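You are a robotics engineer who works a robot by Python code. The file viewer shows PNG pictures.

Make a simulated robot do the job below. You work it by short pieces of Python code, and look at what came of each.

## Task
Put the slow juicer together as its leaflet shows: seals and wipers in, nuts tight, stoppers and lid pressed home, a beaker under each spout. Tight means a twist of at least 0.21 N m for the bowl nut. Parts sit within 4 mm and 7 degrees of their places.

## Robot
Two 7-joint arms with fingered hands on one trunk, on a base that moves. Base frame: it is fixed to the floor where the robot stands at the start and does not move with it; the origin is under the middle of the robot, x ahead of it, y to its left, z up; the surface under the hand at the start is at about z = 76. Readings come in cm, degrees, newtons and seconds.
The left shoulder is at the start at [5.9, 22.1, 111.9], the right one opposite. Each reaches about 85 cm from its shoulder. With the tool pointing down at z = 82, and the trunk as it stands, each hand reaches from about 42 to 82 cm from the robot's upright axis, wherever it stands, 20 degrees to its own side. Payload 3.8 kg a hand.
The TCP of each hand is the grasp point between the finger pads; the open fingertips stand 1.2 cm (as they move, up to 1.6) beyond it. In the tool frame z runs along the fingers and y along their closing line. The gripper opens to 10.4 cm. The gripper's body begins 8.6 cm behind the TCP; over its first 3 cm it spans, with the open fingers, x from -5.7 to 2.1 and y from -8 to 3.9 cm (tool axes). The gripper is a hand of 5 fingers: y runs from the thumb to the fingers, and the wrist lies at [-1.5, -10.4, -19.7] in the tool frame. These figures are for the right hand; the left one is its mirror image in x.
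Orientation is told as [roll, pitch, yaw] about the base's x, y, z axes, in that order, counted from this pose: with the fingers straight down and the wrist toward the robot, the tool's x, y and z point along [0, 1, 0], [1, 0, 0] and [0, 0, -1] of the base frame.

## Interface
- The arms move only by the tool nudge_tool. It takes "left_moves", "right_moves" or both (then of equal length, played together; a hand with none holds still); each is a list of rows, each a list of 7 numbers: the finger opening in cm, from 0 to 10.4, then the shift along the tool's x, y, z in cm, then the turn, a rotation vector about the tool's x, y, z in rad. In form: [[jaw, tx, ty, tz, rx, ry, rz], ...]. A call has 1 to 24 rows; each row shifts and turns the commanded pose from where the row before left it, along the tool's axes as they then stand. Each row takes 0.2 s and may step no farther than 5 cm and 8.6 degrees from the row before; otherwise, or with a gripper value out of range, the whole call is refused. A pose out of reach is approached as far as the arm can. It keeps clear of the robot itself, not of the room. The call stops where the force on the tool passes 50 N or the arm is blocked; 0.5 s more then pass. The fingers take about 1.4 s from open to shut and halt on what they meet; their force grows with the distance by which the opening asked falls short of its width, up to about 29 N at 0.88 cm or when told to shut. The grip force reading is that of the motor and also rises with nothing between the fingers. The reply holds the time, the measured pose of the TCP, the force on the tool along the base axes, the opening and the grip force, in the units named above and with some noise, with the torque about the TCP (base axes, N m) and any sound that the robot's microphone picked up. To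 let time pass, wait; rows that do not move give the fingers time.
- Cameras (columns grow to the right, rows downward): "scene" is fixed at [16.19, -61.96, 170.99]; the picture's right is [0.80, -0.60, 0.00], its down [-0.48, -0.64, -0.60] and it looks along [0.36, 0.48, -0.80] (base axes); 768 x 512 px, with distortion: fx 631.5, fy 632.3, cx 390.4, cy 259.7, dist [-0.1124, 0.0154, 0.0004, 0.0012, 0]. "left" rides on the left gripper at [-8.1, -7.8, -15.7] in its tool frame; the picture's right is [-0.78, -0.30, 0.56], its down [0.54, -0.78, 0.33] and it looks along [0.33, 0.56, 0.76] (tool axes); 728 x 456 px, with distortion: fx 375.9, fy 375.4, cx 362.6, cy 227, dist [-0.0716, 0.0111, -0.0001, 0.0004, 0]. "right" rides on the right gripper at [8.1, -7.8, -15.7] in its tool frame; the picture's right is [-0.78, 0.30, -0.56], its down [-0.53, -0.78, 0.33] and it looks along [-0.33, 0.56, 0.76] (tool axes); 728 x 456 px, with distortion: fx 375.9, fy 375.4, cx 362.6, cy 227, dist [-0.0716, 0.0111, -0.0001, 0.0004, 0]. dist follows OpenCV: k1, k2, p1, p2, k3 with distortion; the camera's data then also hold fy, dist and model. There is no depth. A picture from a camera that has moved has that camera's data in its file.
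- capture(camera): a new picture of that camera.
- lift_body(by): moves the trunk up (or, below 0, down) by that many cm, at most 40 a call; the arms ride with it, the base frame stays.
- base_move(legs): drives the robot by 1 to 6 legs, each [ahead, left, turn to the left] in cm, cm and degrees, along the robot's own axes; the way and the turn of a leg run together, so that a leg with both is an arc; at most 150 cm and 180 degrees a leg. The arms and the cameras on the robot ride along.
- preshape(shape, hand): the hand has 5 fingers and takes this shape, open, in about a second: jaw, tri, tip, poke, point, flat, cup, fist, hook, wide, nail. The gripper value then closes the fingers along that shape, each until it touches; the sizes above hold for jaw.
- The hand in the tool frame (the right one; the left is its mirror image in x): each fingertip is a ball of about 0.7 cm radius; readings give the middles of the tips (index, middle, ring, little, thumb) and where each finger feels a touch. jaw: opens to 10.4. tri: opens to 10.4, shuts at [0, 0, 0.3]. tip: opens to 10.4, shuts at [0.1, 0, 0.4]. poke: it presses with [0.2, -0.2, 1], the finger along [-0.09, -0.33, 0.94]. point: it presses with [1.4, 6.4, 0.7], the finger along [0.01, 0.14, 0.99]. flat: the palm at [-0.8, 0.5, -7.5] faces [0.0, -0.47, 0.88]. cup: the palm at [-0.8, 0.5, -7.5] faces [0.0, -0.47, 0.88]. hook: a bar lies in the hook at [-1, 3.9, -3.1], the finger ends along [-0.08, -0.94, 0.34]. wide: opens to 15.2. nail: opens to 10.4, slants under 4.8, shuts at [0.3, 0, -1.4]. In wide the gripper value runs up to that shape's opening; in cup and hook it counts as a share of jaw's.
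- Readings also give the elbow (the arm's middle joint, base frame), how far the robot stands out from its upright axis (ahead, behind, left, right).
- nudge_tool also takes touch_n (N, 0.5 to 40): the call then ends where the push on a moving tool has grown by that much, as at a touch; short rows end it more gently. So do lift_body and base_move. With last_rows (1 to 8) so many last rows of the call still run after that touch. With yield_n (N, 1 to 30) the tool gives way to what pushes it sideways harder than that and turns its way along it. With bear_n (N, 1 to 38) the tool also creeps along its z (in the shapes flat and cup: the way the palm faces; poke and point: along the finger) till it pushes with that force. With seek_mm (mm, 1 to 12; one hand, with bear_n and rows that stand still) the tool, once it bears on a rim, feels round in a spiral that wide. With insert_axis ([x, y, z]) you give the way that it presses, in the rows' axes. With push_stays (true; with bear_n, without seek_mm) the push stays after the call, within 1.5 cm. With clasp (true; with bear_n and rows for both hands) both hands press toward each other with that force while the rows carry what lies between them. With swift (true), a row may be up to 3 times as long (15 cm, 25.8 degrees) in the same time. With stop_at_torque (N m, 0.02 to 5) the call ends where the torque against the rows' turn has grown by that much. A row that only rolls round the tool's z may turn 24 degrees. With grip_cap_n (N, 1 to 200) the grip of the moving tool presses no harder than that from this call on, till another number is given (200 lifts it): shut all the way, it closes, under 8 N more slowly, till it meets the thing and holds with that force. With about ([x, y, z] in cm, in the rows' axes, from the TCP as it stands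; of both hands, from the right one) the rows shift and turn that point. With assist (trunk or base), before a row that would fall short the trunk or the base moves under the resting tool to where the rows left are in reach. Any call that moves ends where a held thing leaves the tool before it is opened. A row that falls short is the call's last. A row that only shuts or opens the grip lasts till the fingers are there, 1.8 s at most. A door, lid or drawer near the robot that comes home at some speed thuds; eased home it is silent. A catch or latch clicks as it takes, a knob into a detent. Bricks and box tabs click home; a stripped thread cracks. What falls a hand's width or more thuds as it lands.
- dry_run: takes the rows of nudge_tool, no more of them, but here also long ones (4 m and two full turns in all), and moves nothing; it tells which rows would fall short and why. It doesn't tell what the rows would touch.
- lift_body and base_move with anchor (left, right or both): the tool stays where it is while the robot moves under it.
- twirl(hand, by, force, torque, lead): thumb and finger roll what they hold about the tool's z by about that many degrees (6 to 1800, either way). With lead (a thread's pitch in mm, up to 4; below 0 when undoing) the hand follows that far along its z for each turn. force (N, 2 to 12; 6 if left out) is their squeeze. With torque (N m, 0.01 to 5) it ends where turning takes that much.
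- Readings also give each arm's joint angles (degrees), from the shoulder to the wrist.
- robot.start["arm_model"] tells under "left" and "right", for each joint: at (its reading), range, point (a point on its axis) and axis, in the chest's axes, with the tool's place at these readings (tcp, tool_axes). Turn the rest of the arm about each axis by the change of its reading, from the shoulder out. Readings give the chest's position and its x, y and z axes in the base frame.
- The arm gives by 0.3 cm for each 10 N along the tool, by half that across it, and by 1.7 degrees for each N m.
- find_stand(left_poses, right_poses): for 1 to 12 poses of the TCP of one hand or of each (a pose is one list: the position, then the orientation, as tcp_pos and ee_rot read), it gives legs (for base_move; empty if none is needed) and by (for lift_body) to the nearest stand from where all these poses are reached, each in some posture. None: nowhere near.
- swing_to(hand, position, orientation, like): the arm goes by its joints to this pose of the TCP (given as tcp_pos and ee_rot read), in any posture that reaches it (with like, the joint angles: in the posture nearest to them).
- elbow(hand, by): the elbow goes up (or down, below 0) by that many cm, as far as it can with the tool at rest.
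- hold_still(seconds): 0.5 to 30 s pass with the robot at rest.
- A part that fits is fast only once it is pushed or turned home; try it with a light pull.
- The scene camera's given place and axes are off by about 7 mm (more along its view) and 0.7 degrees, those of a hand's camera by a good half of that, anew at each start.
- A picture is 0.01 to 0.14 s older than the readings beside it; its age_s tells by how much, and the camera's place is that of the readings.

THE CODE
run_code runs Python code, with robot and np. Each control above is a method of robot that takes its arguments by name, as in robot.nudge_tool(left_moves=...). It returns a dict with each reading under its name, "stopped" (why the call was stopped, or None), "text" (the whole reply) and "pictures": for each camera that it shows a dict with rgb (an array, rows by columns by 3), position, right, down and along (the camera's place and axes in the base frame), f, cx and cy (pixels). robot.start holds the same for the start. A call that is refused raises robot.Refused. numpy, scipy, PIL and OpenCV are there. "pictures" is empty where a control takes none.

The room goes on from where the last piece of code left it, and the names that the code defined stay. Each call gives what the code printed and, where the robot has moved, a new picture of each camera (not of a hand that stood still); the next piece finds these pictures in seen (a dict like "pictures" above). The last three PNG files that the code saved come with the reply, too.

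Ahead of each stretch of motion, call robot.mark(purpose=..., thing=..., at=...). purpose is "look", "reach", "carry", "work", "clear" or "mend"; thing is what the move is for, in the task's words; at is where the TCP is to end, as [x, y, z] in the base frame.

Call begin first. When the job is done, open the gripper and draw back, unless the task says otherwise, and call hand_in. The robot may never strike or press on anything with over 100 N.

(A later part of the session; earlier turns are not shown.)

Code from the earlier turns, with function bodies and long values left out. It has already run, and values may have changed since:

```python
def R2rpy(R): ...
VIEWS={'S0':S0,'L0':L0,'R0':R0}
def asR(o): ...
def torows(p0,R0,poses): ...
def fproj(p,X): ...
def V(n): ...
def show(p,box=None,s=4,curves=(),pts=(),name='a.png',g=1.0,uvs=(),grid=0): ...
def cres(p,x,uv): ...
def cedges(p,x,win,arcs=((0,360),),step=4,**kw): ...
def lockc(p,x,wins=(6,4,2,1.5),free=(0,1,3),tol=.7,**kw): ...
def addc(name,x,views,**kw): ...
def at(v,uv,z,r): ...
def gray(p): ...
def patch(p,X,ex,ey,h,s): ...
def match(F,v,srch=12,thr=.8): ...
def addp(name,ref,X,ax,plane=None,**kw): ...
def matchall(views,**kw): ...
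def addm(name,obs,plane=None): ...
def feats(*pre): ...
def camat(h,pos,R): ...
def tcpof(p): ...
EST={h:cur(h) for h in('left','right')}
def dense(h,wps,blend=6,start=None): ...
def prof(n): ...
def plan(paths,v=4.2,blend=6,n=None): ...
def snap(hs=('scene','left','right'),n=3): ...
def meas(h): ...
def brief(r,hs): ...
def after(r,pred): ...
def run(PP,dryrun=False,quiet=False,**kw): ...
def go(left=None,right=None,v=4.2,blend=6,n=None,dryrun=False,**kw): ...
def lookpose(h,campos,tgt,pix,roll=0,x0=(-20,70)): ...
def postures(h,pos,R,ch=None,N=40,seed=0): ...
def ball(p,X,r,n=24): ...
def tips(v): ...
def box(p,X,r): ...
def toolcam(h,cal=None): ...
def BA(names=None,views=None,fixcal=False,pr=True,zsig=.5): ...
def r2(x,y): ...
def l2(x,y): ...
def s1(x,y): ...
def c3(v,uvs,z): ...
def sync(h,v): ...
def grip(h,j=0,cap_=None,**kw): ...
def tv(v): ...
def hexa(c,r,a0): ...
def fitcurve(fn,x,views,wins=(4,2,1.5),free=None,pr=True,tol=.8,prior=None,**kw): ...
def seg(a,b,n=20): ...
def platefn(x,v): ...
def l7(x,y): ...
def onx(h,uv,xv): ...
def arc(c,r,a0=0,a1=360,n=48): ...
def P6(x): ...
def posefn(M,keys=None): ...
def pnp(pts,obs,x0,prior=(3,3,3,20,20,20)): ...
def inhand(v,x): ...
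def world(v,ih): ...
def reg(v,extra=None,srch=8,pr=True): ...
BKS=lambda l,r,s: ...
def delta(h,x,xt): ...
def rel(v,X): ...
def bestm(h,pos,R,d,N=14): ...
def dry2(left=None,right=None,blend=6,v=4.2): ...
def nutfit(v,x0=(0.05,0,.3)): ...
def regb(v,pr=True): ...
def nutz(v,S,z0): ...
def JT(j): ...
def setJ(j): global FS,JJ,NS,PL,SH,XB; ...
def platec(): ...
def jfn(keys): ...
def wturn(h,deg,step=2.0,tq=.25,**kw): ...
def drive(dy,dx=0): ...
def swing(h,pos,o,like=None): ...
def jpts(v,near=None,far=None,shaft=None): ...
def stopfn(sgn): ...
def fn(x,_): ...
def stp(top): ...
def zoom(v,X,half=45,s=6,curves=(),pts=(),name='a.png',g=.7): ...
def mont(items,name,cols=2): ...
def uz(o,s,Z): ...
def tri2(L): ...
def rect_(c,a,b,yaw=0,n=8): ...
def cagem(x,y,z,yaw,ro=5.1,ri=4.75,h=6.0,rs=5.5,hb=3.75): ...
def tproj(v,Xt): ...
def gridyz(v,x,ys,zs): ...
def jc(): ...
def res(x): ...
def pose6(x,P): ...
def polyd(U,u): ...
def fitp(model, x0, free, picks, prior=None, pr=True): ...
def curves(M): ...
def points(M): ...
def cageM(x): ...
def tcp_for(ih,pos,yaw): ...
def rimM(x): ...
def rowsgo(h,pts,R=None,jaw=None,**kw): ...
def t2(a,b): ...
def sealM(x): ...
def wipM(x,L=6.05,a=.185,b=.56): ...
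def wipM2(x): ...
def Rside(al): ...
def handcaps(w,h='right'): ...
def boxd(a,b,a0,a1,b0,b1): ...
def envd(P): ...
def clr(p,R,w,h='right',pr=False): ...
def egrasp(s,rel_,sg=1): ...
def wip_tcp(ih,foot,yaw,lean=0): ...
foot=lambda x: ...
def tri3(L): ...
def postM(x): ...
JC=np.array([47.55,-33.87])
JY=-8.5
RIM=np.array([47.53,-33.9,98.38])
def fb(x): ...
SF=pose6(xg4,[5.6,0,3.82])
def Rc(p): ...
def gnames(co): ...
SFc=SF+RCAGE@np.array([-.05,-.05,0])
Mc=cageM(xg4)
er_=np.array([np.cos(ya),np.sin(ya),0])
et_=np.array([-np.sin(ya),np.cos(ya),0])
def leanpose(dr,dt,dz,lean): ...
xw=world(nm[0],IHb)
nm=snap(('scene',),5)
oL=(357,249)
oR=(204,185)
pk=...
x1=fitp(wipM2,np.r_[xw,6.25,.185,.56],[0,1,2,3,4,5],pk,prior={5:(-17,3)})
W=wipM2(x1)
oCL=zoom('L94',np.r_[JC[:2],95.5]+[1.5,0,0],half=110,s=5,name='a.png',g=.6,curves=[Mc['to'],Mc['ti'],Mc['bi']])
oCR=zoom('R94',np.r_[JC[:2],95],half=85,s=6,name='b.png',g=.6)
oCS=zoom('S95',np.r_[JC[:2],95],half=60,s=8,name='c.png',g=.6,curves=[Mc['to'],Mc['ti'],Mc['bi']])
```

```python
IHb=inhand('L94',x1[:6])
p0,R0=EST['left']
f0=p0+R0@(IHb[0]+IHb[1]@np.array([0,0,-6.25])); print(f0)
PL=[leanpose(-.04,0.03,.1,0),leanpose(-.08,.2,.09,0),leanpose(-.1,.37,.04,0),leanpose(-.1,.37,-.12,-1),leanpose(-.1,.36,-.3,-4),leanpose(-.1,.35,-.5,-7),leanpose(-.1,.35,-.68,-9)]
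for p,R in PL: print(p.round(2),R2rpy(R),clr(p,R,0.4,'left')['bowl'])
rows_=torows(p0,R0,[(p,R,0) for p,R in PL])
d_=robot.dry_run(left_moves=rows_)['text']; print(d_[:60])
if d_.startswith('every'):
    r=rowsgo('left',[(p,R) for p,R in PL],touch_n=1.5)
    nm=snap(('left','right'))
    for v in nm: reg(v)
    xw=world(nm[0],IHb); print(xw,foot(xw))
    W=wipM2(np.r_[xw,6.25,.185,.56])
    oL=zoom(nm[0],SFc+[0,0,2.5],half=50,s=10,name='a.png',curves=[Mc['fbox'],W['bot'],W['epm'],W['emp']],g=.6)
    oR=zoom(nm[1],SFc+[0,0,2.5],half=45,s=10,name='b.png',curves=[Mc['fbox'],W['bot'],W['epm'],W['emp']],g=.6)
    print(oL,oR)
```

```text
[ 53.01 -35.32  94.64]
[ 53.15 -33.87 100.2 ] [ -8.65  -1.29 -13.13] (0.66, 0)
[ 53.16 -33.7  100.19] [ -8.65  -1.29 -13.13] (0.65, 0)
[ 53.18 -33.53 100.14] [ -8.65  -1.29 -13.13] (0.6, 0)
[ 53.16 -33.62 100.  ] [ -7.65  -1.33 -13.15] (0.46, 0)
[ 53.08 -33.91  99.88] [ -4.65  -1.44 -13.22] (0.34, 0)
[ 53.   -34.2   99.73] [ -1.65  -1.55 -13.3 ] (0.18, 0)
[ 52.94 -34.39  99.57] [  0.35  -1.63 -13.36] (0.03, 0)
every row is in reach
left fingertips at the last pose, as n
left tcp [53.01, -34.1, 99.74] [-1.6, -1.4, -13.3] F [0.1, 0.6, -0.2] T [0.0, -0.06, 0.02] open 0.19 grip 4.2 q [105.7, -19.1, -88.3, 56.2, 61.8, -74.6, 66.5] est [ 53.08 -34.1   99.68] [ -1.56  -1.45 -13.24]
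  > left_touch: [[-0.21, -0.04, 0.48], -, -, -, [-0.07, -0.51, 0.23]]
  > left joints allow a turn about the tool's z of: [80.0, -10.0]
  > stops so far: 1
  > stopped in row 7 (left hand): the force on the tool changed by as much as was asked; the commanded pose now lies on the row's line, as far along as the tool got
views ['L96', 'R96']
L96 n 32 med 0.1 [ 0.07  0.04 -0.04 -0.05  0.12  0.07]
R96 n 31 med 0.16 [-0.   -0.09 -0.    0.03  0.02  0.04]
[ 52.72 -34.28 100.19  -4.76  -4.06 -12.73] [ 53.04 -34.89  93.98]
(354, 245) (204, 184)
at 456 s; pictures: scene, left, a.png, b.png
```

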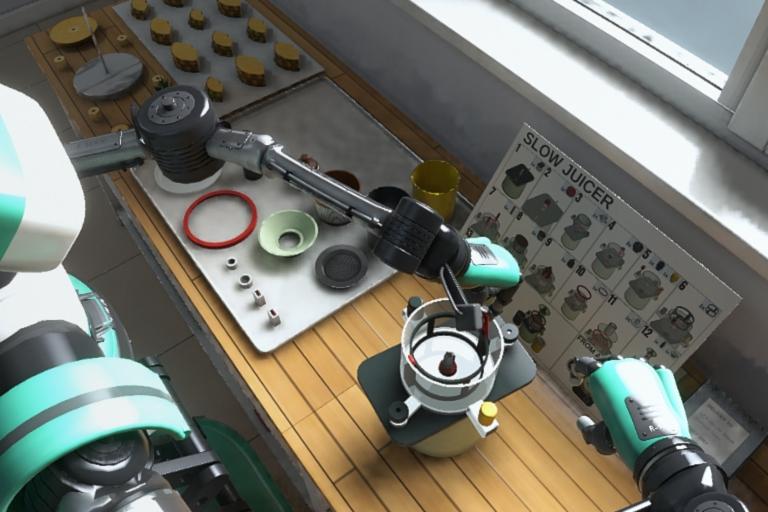

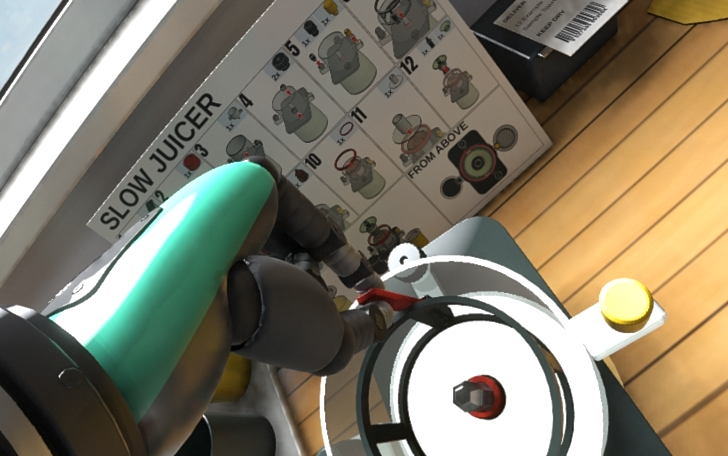

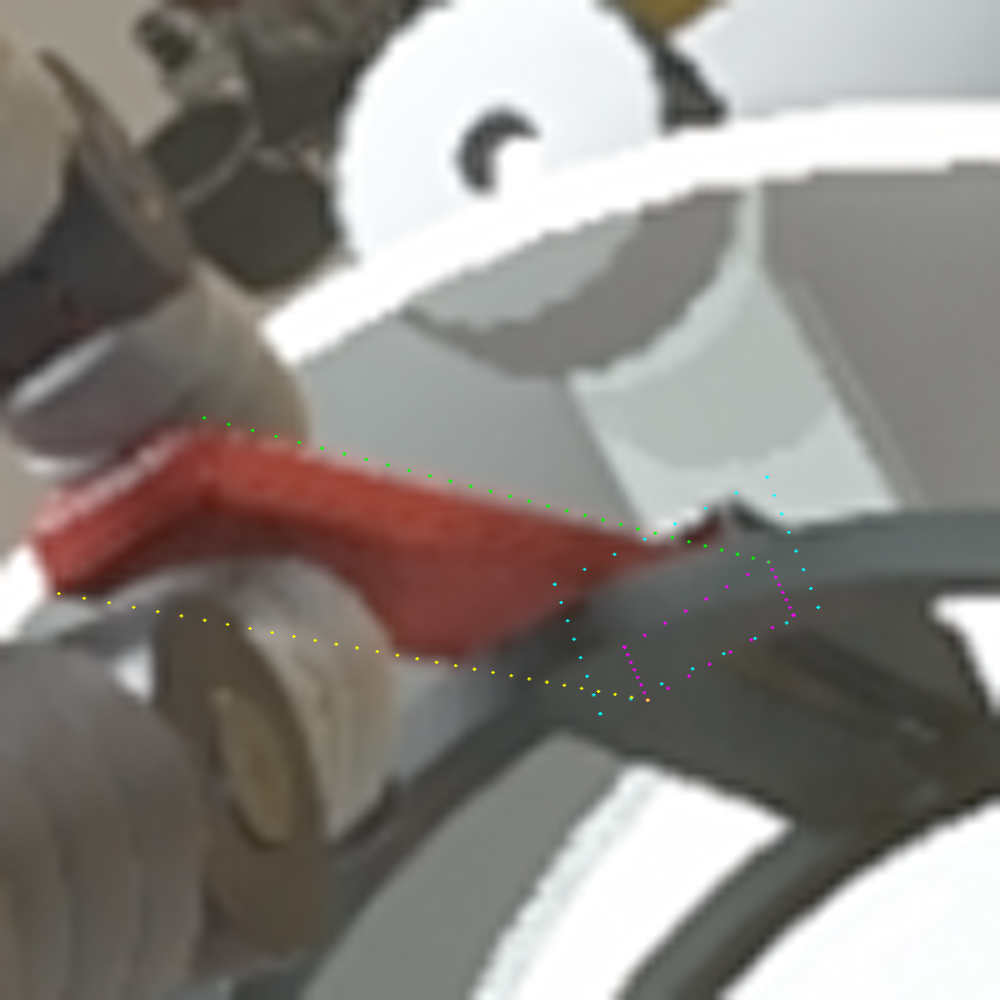

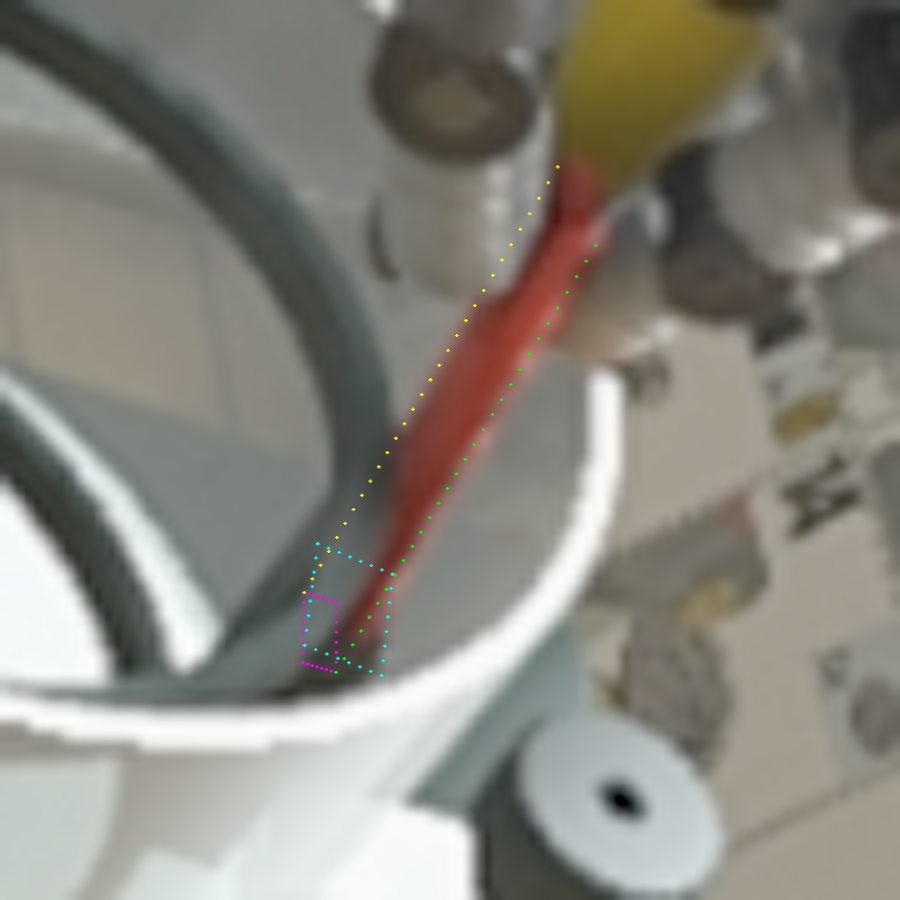

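```python
p0,R0=EST['left']
f0=p0+R0@(IHb[0]+IHb[1]@np.array([0,0,-6.25])); print(f0)
PL=[leanpose(0,.1,.0,-1.5),leanpose(0,.2,-.02,-3),leanpose(0,.25,-.05,-4.5)]
rows_=torows(p0,R0,[(p,R,0) for p,R in PL])
d_=robot.dry_run(left_moves=rows_)['text']; print(d_[:60])
if d_.startswith('every'):
    r=rowsgo('left',[(p,R) for p,R in PL],touch_n=2.5)
    nm=snap(('left','right'))
    for v in nm: reg(v)
    xw=world(nm[0],IHb); print(xw,foot(xw))
    W=wipM2(np.r_[xw,6.25,.185,.56])
    oL=zoom(nm[0],SFc+[0,0,2.5],half=50,s=8,name='a.png',curves=[Mc['fbox'],W['bot'],W['epm'],W['emp']],g=.6)
    oR=zoom(nm[1],SFc+[0,0,2.5],half=45,s=8,name='b.png',curves=[Mc['fbox'],W['bot'],W['epm'],W['emp']],g=.6)
    print(oL,oR)
```

```text
[ 53.08 -34.85  94.09]
every row is in reach
left fingertips at the last pose, as n
left tcp [52.92, -34.33, 99.69] [3.0, -1.8, -13.4] F [1.2, -0.8, 0.1] T [-0.03, -0.02, 0.02] open 0.19 grip 4.3 q [106.7, -22.8, -89.4, 51.8, 61.5, -76.8, 63.8] est [ 53.01 -34.28  99.66] [  2.96  -1.69 -13.37]
  > left_touch: [[-0.27, -0.04, 0.43], -, -, -, [-0.13, -0.47, 0.25]]
  > left joints allow a turn about the tool's z of: [70.0, 0.0]
  > stops so far: 1
views ['L97', 'R97']
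L97 n 31 med 0.1 [ 0.02 -0.01  0.05 -0.04  0.06  0.08]
R97 n 30 med 0.16 [-0.   -0.09 -0.    0.01  0.02  0.04]
[ 52.68 -34.44 100.16  -0.18  -4.53 -13.12] [ 53.16 -34.57  93.93]
(354, 244) (204, 184)
at 457 s; pictures: scene, left, a.png, b.png
```

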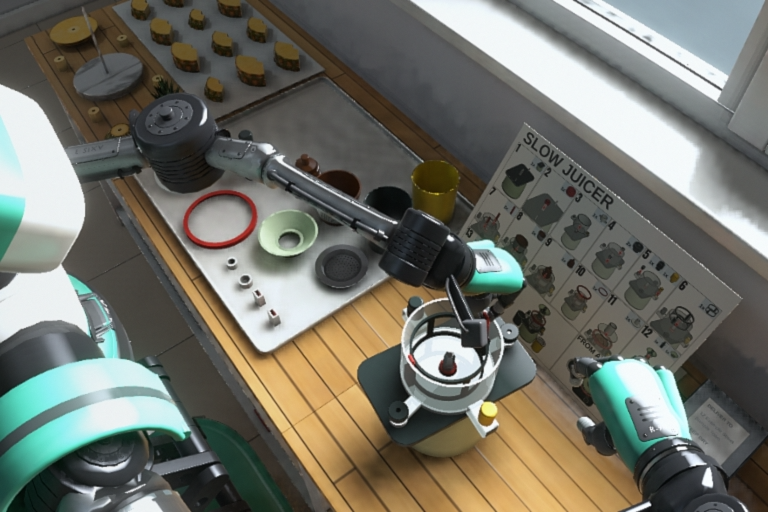

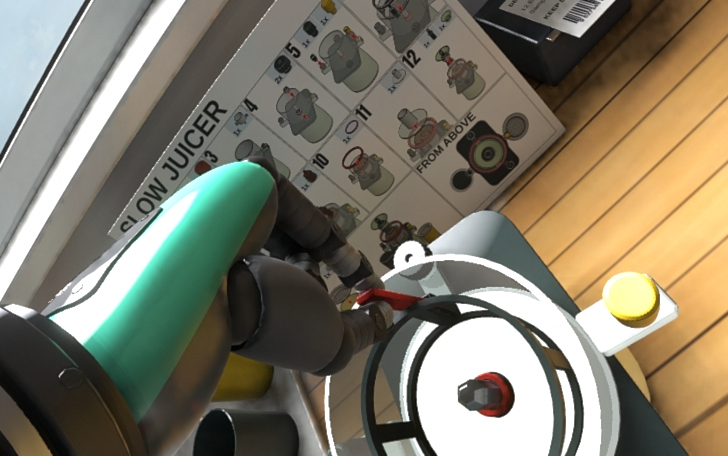

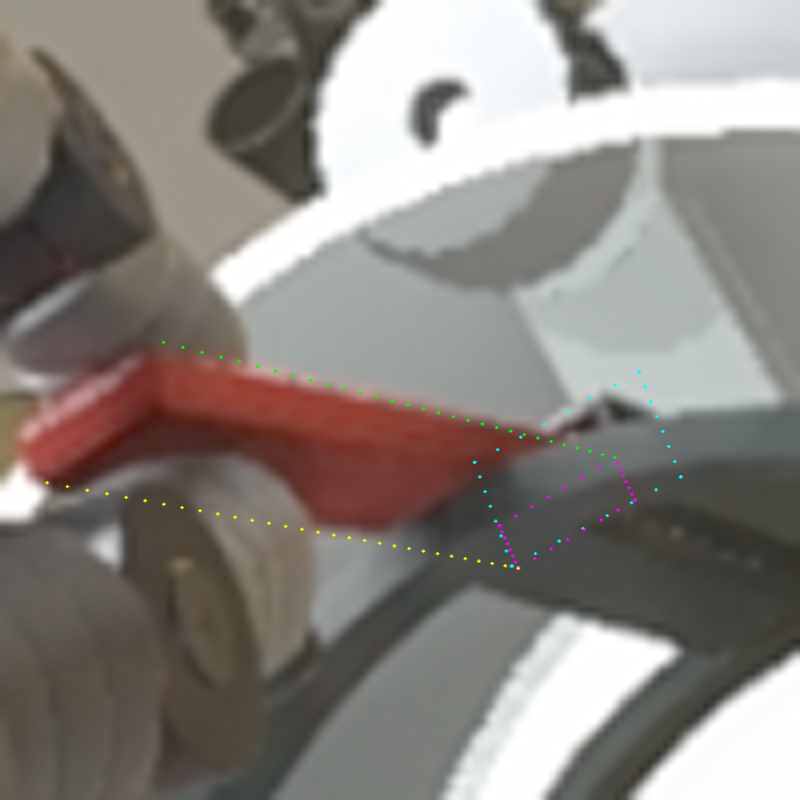

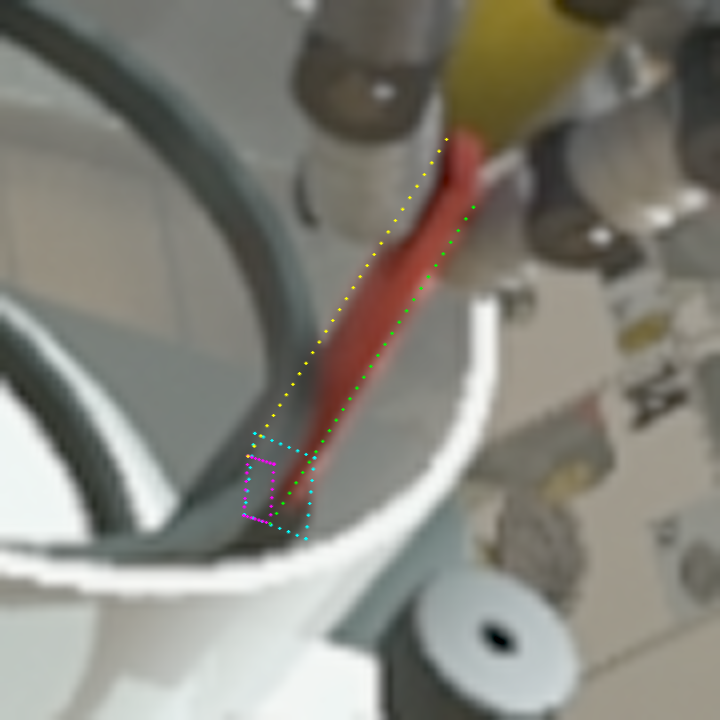

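```python
robot.mark(purpose='clear',thing='wiper',at=EST['left'][0].round(1).tolist())
r=grip('left',1.0)
nm=snap()
for v in nm[1:]: reg(v)
oL=zoom(nm[1],SFc+[0,0,2.5],half=50,s=8,name='a.png',g=.6)
oR=zoom(nm[2],np.r_[JC[:2],95],half=85,s=6,name='b.png',g=.6)
oS=zoom(nm[0],np.r_[JC[:2],95],half=60,s=8,name='c.png',g=.6)
print(oL,oR,oS)
```

```text
left tcp [52.9, -34.31, 99.64] [3.0, -1.8, -13.4] F [1.0, 0.6, 0.8] T [0.0, 0.01, 0.0] open 0.97 grip 0.0 q [106.7, -22.7, -89.4, 51.9, 61.5, -76.8, 63.9] est [ 52.99 -34.28  99.64] [  2.97  -1.74 -13.37]
  > left_mean force: [-0.2, 0.02, 0.44]
  > right_mean force: [0.01, 0.06, -0.09]
  > left joints allow a turn about the tool's z of: [70.0, 0.0]
  > stops so far: 1
[[-0.17, 1.11, 0.43], [0.77, -0.28, -5.0], [2.51, -0.65, -5.81], [3.57, -0.83, -6.41], [-0.08, -1.24, 0.31]]
views ['S98', 'L98', 'R98']
L98 n 31 med 0.09 [ 0.03  0.01  0.05 -0.04  0.07  0.08]
R98 n 30 med 0.16 [-0.   -0.08 -0.    0.02  0.02  0.06]
(354, 243) (103, 138) (389, 292)
at 458 s; pictures: scene, left, a.png, b.png, c.png
```

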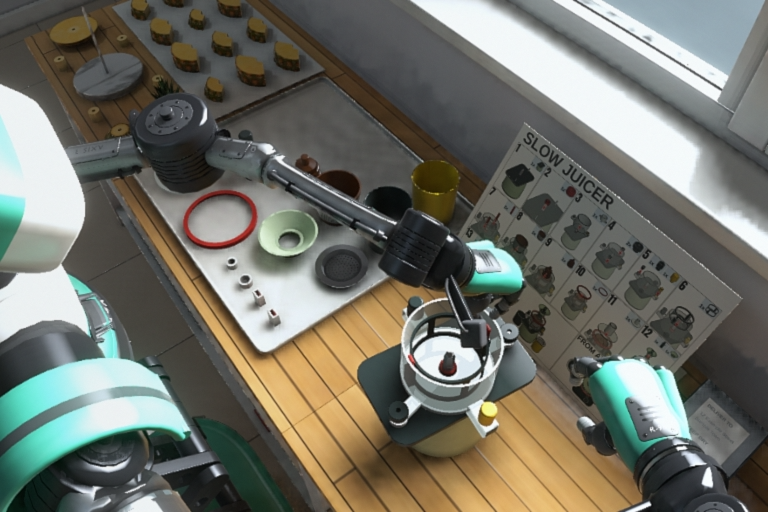

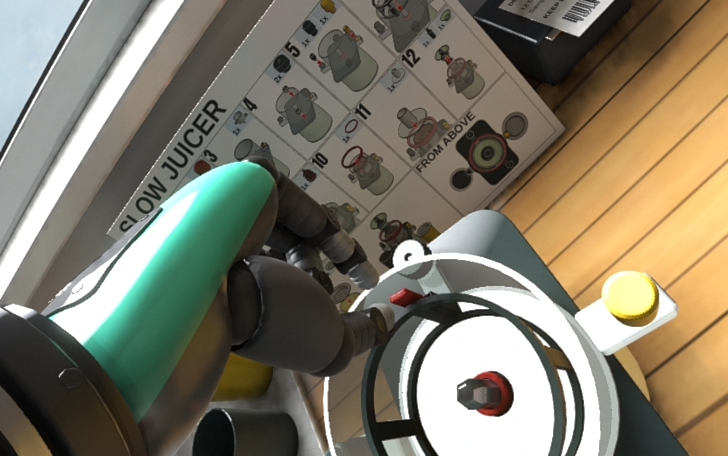

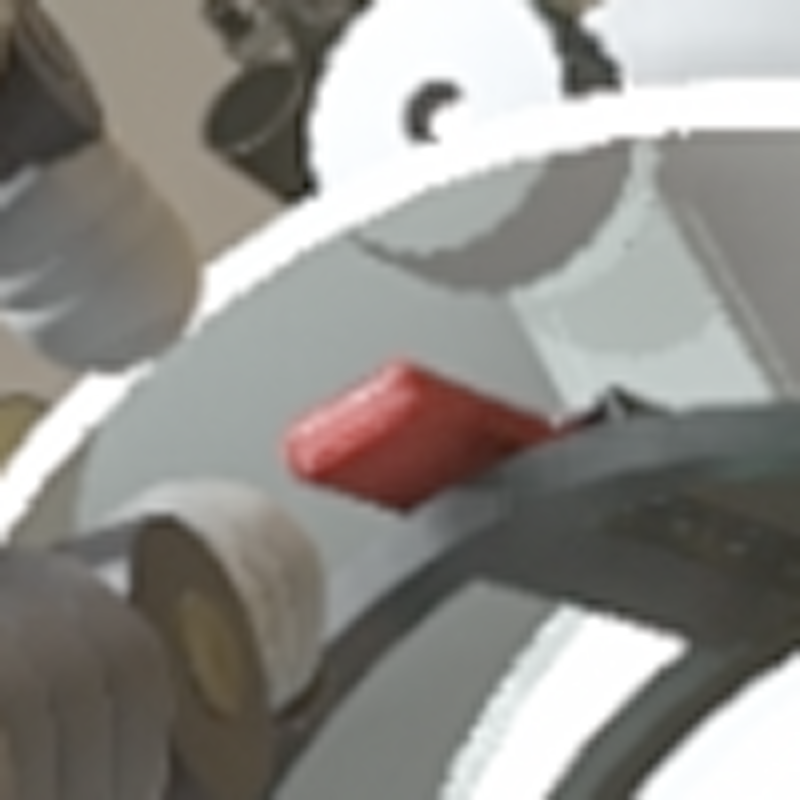

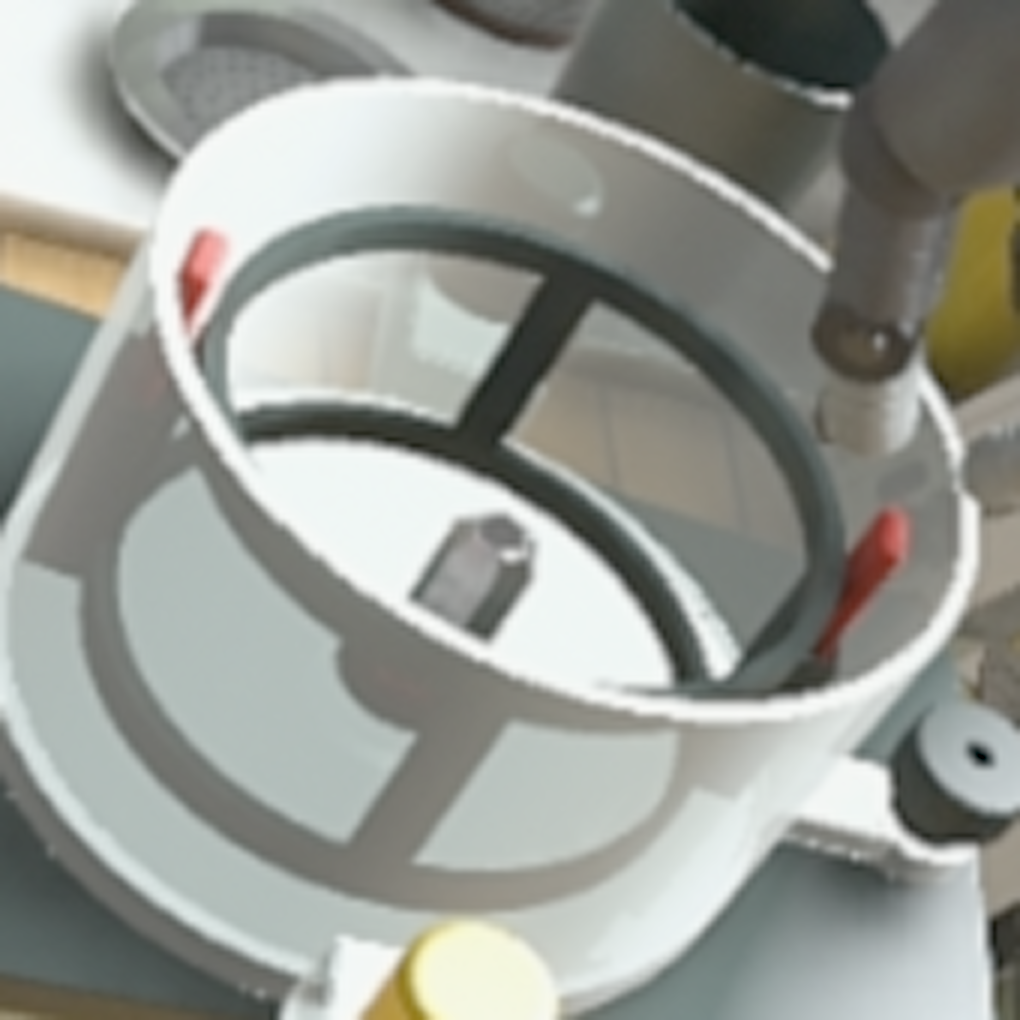

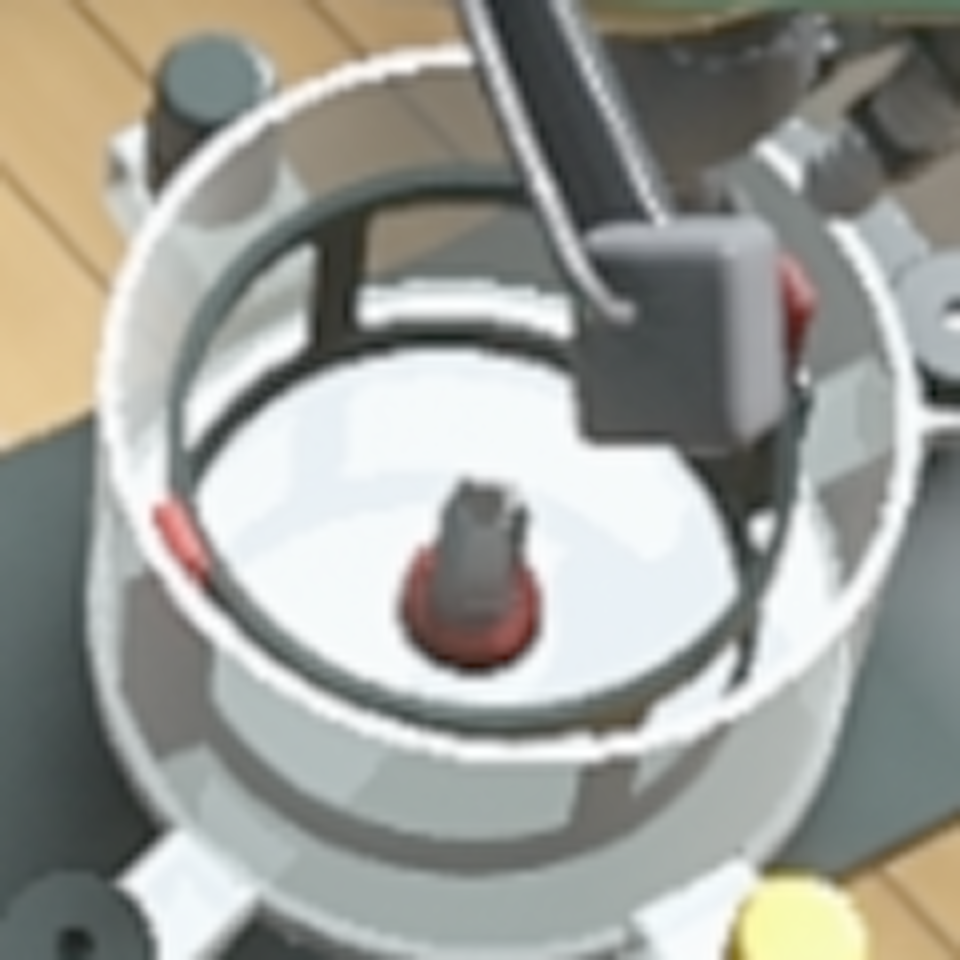

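```python
oL=(354,243); oR=(103,138); oS=(389,292)
tf,e=tri3([(('L98',oL,8),(348,420)),(('R98',oR,6),(893,532))]); print('far top',tf,e)
tn,e=tri3([(('S98',oS,8),(180,535)),(('R98',oR,6),(205,255))]); print('near top',tn,e)
c_=(tf+tn)/2; print(c_, np.degrees(np.arctan2(*(tf-tn)[[1,0]])), np.linalg.norm((tf-tn)[:2]))
print(JC,JY)
show(V('L98'),box=(380,40,600,220),s=5,name='a.png',g=.6)
```

```text
far top [ 53.08 -34.76  97.34] 0.14
near top [ 42.   -32.42  97.51] 0.23
[ 47.54 -33.59  97.42] -11.96000215739513 11.330413767255484
[ 47.55 -33.87] -8.5
at 458 s; pictures: a.png
```

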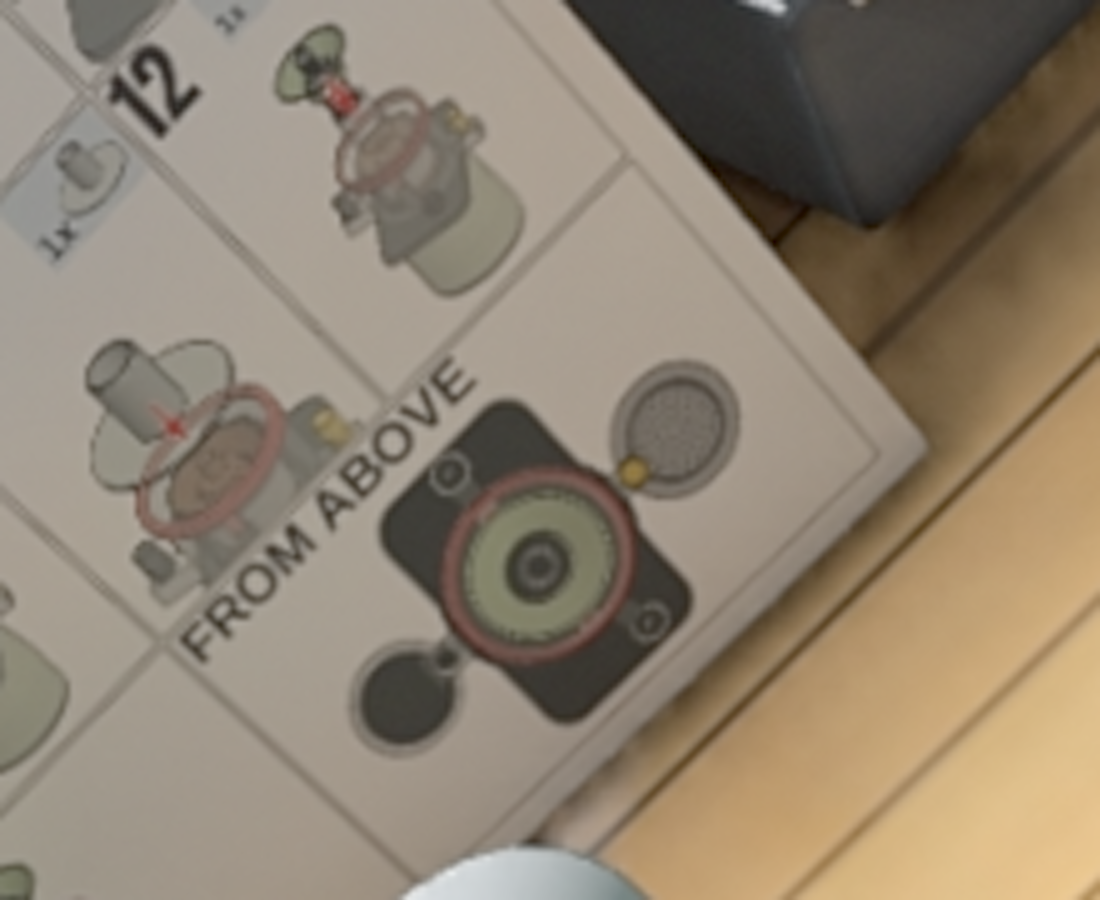

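```python
Rl=asR((0,-1.5,-14))
ib=np.array([-.17,1.11,.43])
d_f=(tf[:2]-RIM[:2]); d_f/=np.linalg.norm(d_f)
bf=np.r_[RIM[:2]+5.35*d_f,98.05]
T=lambda b,ib_=ib: np.array(b)-Rl@ib_
print(T(bf),clr(T(bf),Rl,1.0,'left'))
ib2=np.array([-.17,1.45,.43])
an=np.arctan2(*(tn[:2]-RIM[:2])[[1,0]]); print(np.degrees(an))
ballat=lambda a,r_,z:np.r_[RIM[0]+r_*np.cos(a),RIM[1]+r_*np.sin(a),z]
b0=ballat(an-1.62/5.45,5.4,97.3); b1=ballat(np.radians(171.5)-1.25/5.45,5.4,97.3)
for b in (b0,b1): print(b,T(b,ib2),clr(T(b,ib2),Rl,1.7,'left'))
dry2(left=[(T(bf+[0,0,.6]),Rl,1.0),(T(bf+[0,0,-.4]),Rl,1.0),(T(bf+[-1,0,1.8]),Rl,1.0),(T(b0+[0,0,2.5],ib2),Rl,1.7),(T(b0,ib2),Rl,1.7),(T(b1,ib2),Rl,1.7)],blend=1)
```

```text
[ 51.77 -34.29  98.45] {'ring': (0.8, 0), 'bowl': (-0.01, 0), 'shaft': (3.52, 3), 'floor': (6.64, 3), 'post': (0.8, 0)}
164.97975234022633
[ 42.95 -31.03  97.3 ] [ 41.58 -30.52  97.69] {'ring': (0.03, 0), 'bowl': (0.21, 0), 'shaft': (4.7, 0), 'floor': (5.87, 3), 'post': (1.33, 0)}
[ 42.51 -31.91  97.3 ] [ 41.13 -31.39  97.69] {'ring': (0.02, 0), 'bowl': (0.23, 0), 'shaft': (4.68, 0), 'floor': (5.87, 3), 'post': (0.51, 0)}
7 ['every row is in reach']
at 458 s; pictures: scene
```

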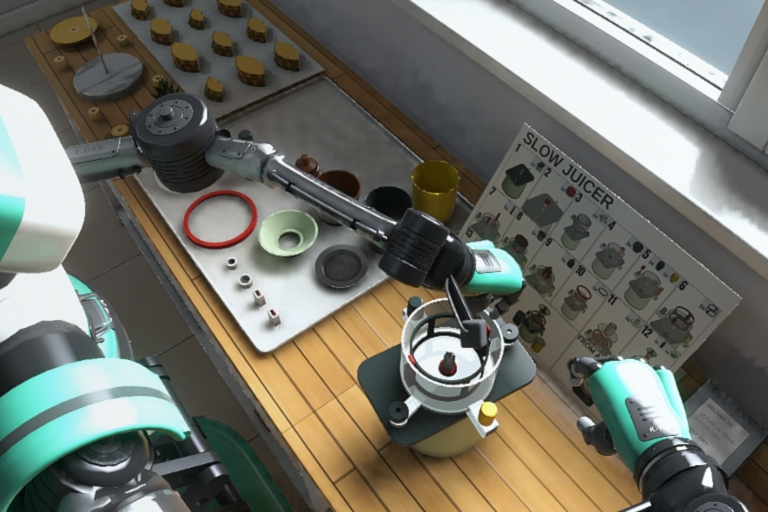

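```python
Rf=asR((0,-9,-14)); bf=np.r_[RIM[:2]+5.35*d_f,98.05]
Tf=lambda b: np.array(b)-Rf@ib
print(clr(Tf(bf-[0,0,.2]),Rf,1.0,'left'))
robot.mark(purpose='work',thing='far wiper',at=Tf(bf).round(1).tolist())
r=go(left=[(Tf(bf+[0,0,1.2]),Rf,1.0),(Tf(bf+[0,0,.5]),Rf,1.0)],blend=.5)
r=rowsgo('left',[Tf(bf+[0,0,z]) for z in (.25,0,-.15,-.3,-.45,-.6)],touch_n=5)
print('ball z',(EST['left'][0]+EST['left'][1]@np.array(r['left_fingertips'][0])))
```

```text
{'ring': (0.61, 0), 'bowl': (0.04, 0), 'shaft': (3.1, 3), 'floor': (6.13, 3), 'post': (0.61, 0)}
left tcp [51.7, -34.26, 98.76] [0.2, -8.9, -14.3] F [-0.5, 0.0, -0.7] T [0.03, 0.01, 0.01] open 1.01 grip 0.1 q [106.0, -16.2, -92.2, 67.2, 54.0, -74.3, 75.7] est [ 51.72 -34.29  98.79] [  0.07  -8.96 -14.08]
  > left joints allow a turn about the tool's z of: [90.0, -10.0]
  > stops so far: 1
left tcp [51.64, -34.21, 97.83] [0.1, -8.9, -14.2] F [-0.4, 1.9, 1.5] T [-0.04, -0.01, 0.05] open 1.0 grip 0.0 q [105.0, -16.1, -93.0, 67.6, 53.0, -73.9, 76.6] est [ 51.71 -34.25  97.74] [  0.09  -8.96 -14.08]
  > left joints allow a turn about the tool's z of: [90.0, -10.0]
  > stops so far: 1
ball z [ 52.83 -34.6   97.56]
at 461 s; pictures: scene, left
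```

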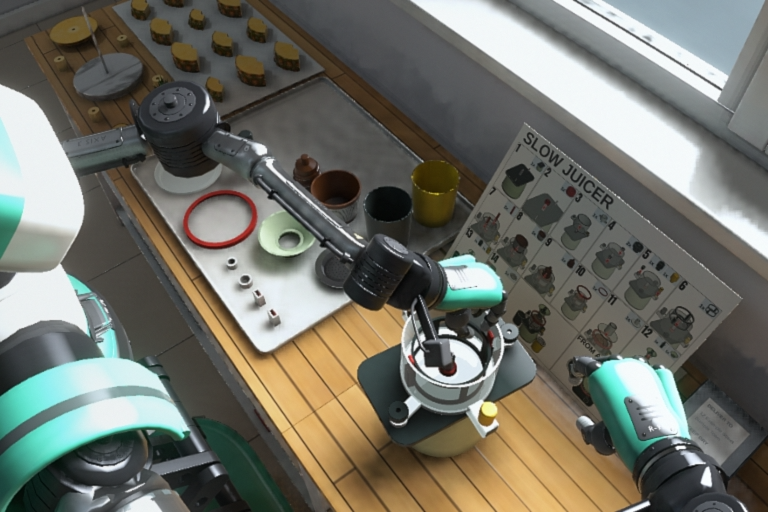

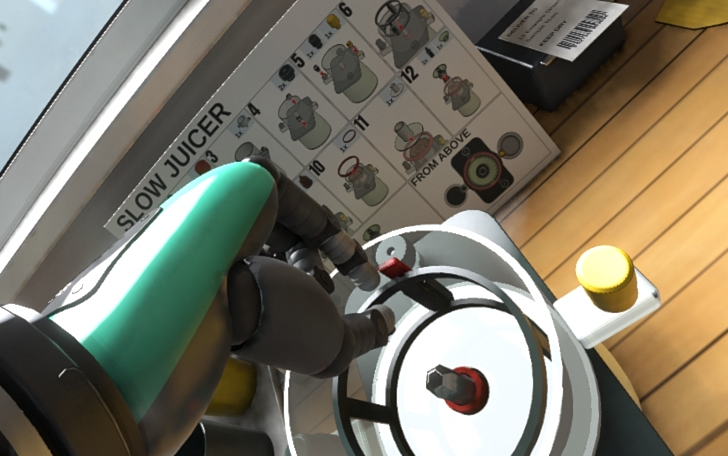

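```python
nm=snap()
for v in nm[1:]: reg(v)
bl=tcpof(VIEWS[nm[1]]); bb=bl[0]+bl[1]@np.array(r['left_fingertips'][0]); print(bb,r['left_fingertips'])
oL=zoom(nm[1],tf,half=50,s=8,name='a.png',g=.6,pts=[tf,bb],curves=[ball(V(nm[1]),bb,.7)])
oR=zoom(nm[2],np.r_[JC[:2],95],half=85,s=6,name='b.png',g=.6,pts=[tf,tn,bb],curves=[ball(V(nm[2]),bb,.7)])
oS=zoom(nm[0],np.r_[JC[:2],95],half=60,s=8,name='c.png',g=.6,pts=[tf,tn])
print(oL,oR,oS)
```

```text
views ['S99', 'L99', 'R99']
L99 n 29 med 0.13 [ 0.04  0.    0.02 -0.    0.1   0.09]
R99 n 30 med 0.12 [ 0.01  0.01  0.04 -0.08  0.02  0.09]
[ 52.83 -34.58  97.55] [[-0.07, 1.13, 0.36], [0.94, -0.41, -4.64], [2.47, -0.71, -5.5], [3.63, -0.87, -6.24], [0.06, -1.27, 0.26]]
(319, 223) (103, 138) (389, 292)
at 461 s; pictures: a.png, b.png, c.png
```

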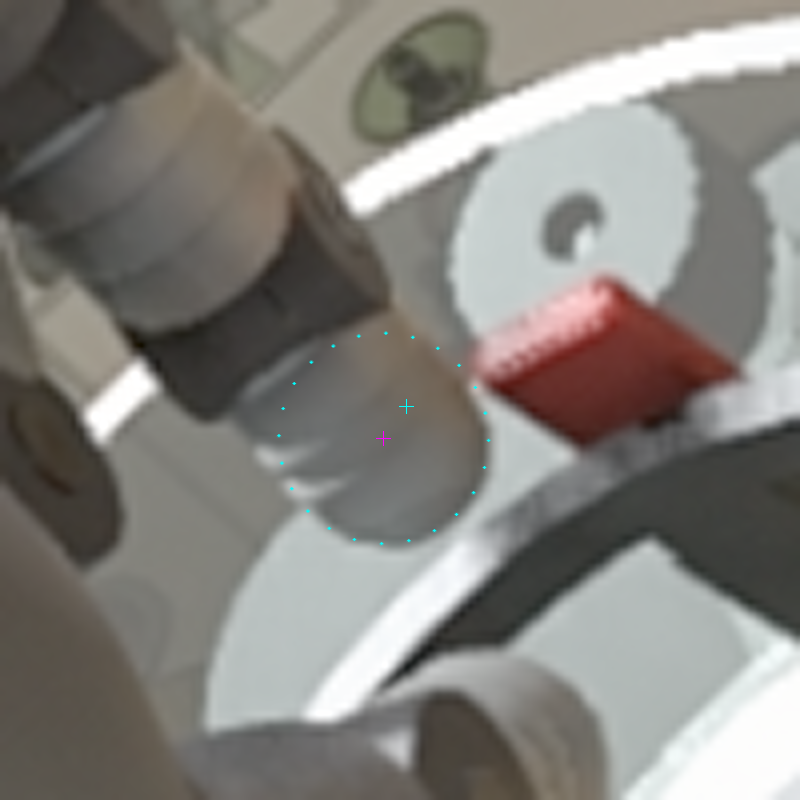

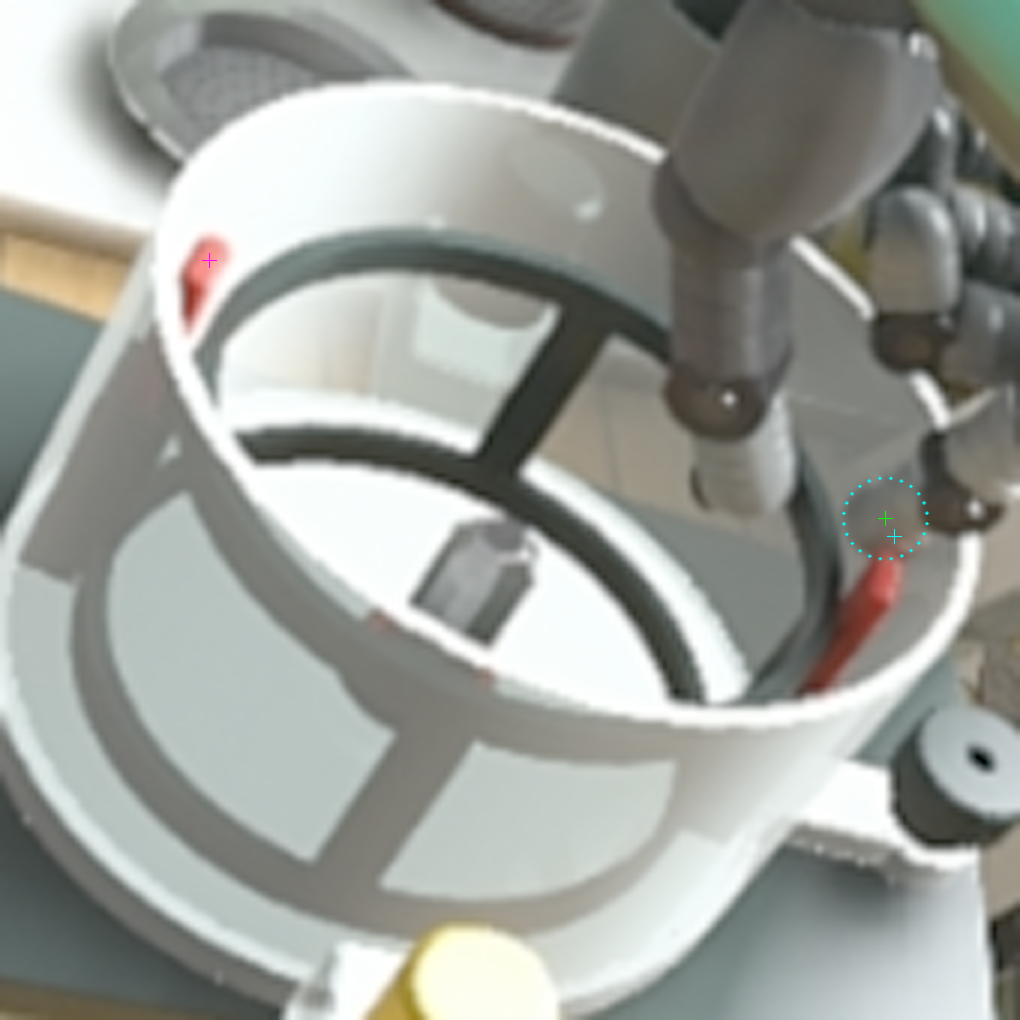

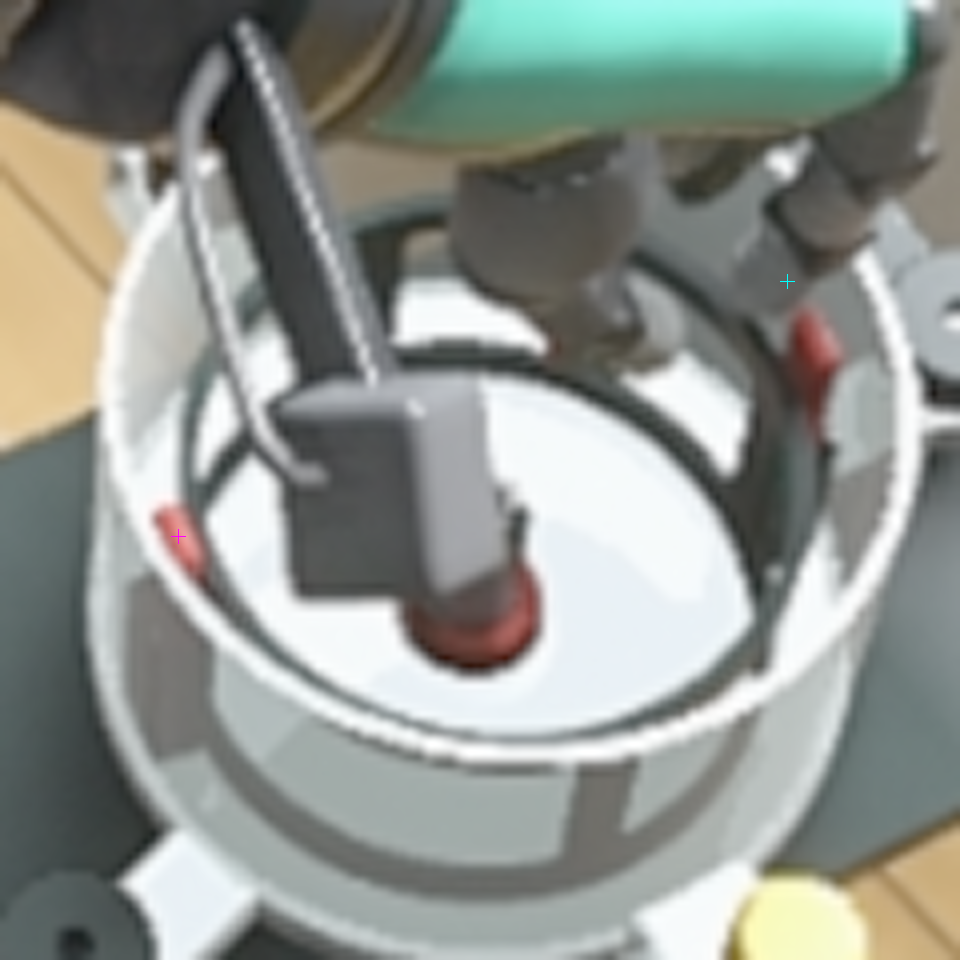

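```python
show(V('R24'),s=2,name='a.png',g=.8)
show(V('R68'),s=2,name='b.png',g=.8)
tf2,e=tri3([(('L99',oL,8),(543,328)),(('R99',oR,6),(884,577)),(('S99',oS,8),(820,340))]); print('far top',tf2,e)
tn2,e=tri3([(('S99',oS,8),(181,540)),(('R99',oR,6),(207,262))]); print('near top',tn2,e)
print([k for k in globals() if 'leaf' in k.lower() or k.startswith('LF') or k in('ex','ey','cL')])
```

```text
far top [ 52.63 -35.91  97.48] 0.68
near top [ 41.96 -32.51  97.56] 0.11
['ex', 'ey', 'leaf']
at 461 s; pictures: a.png, b.png
```

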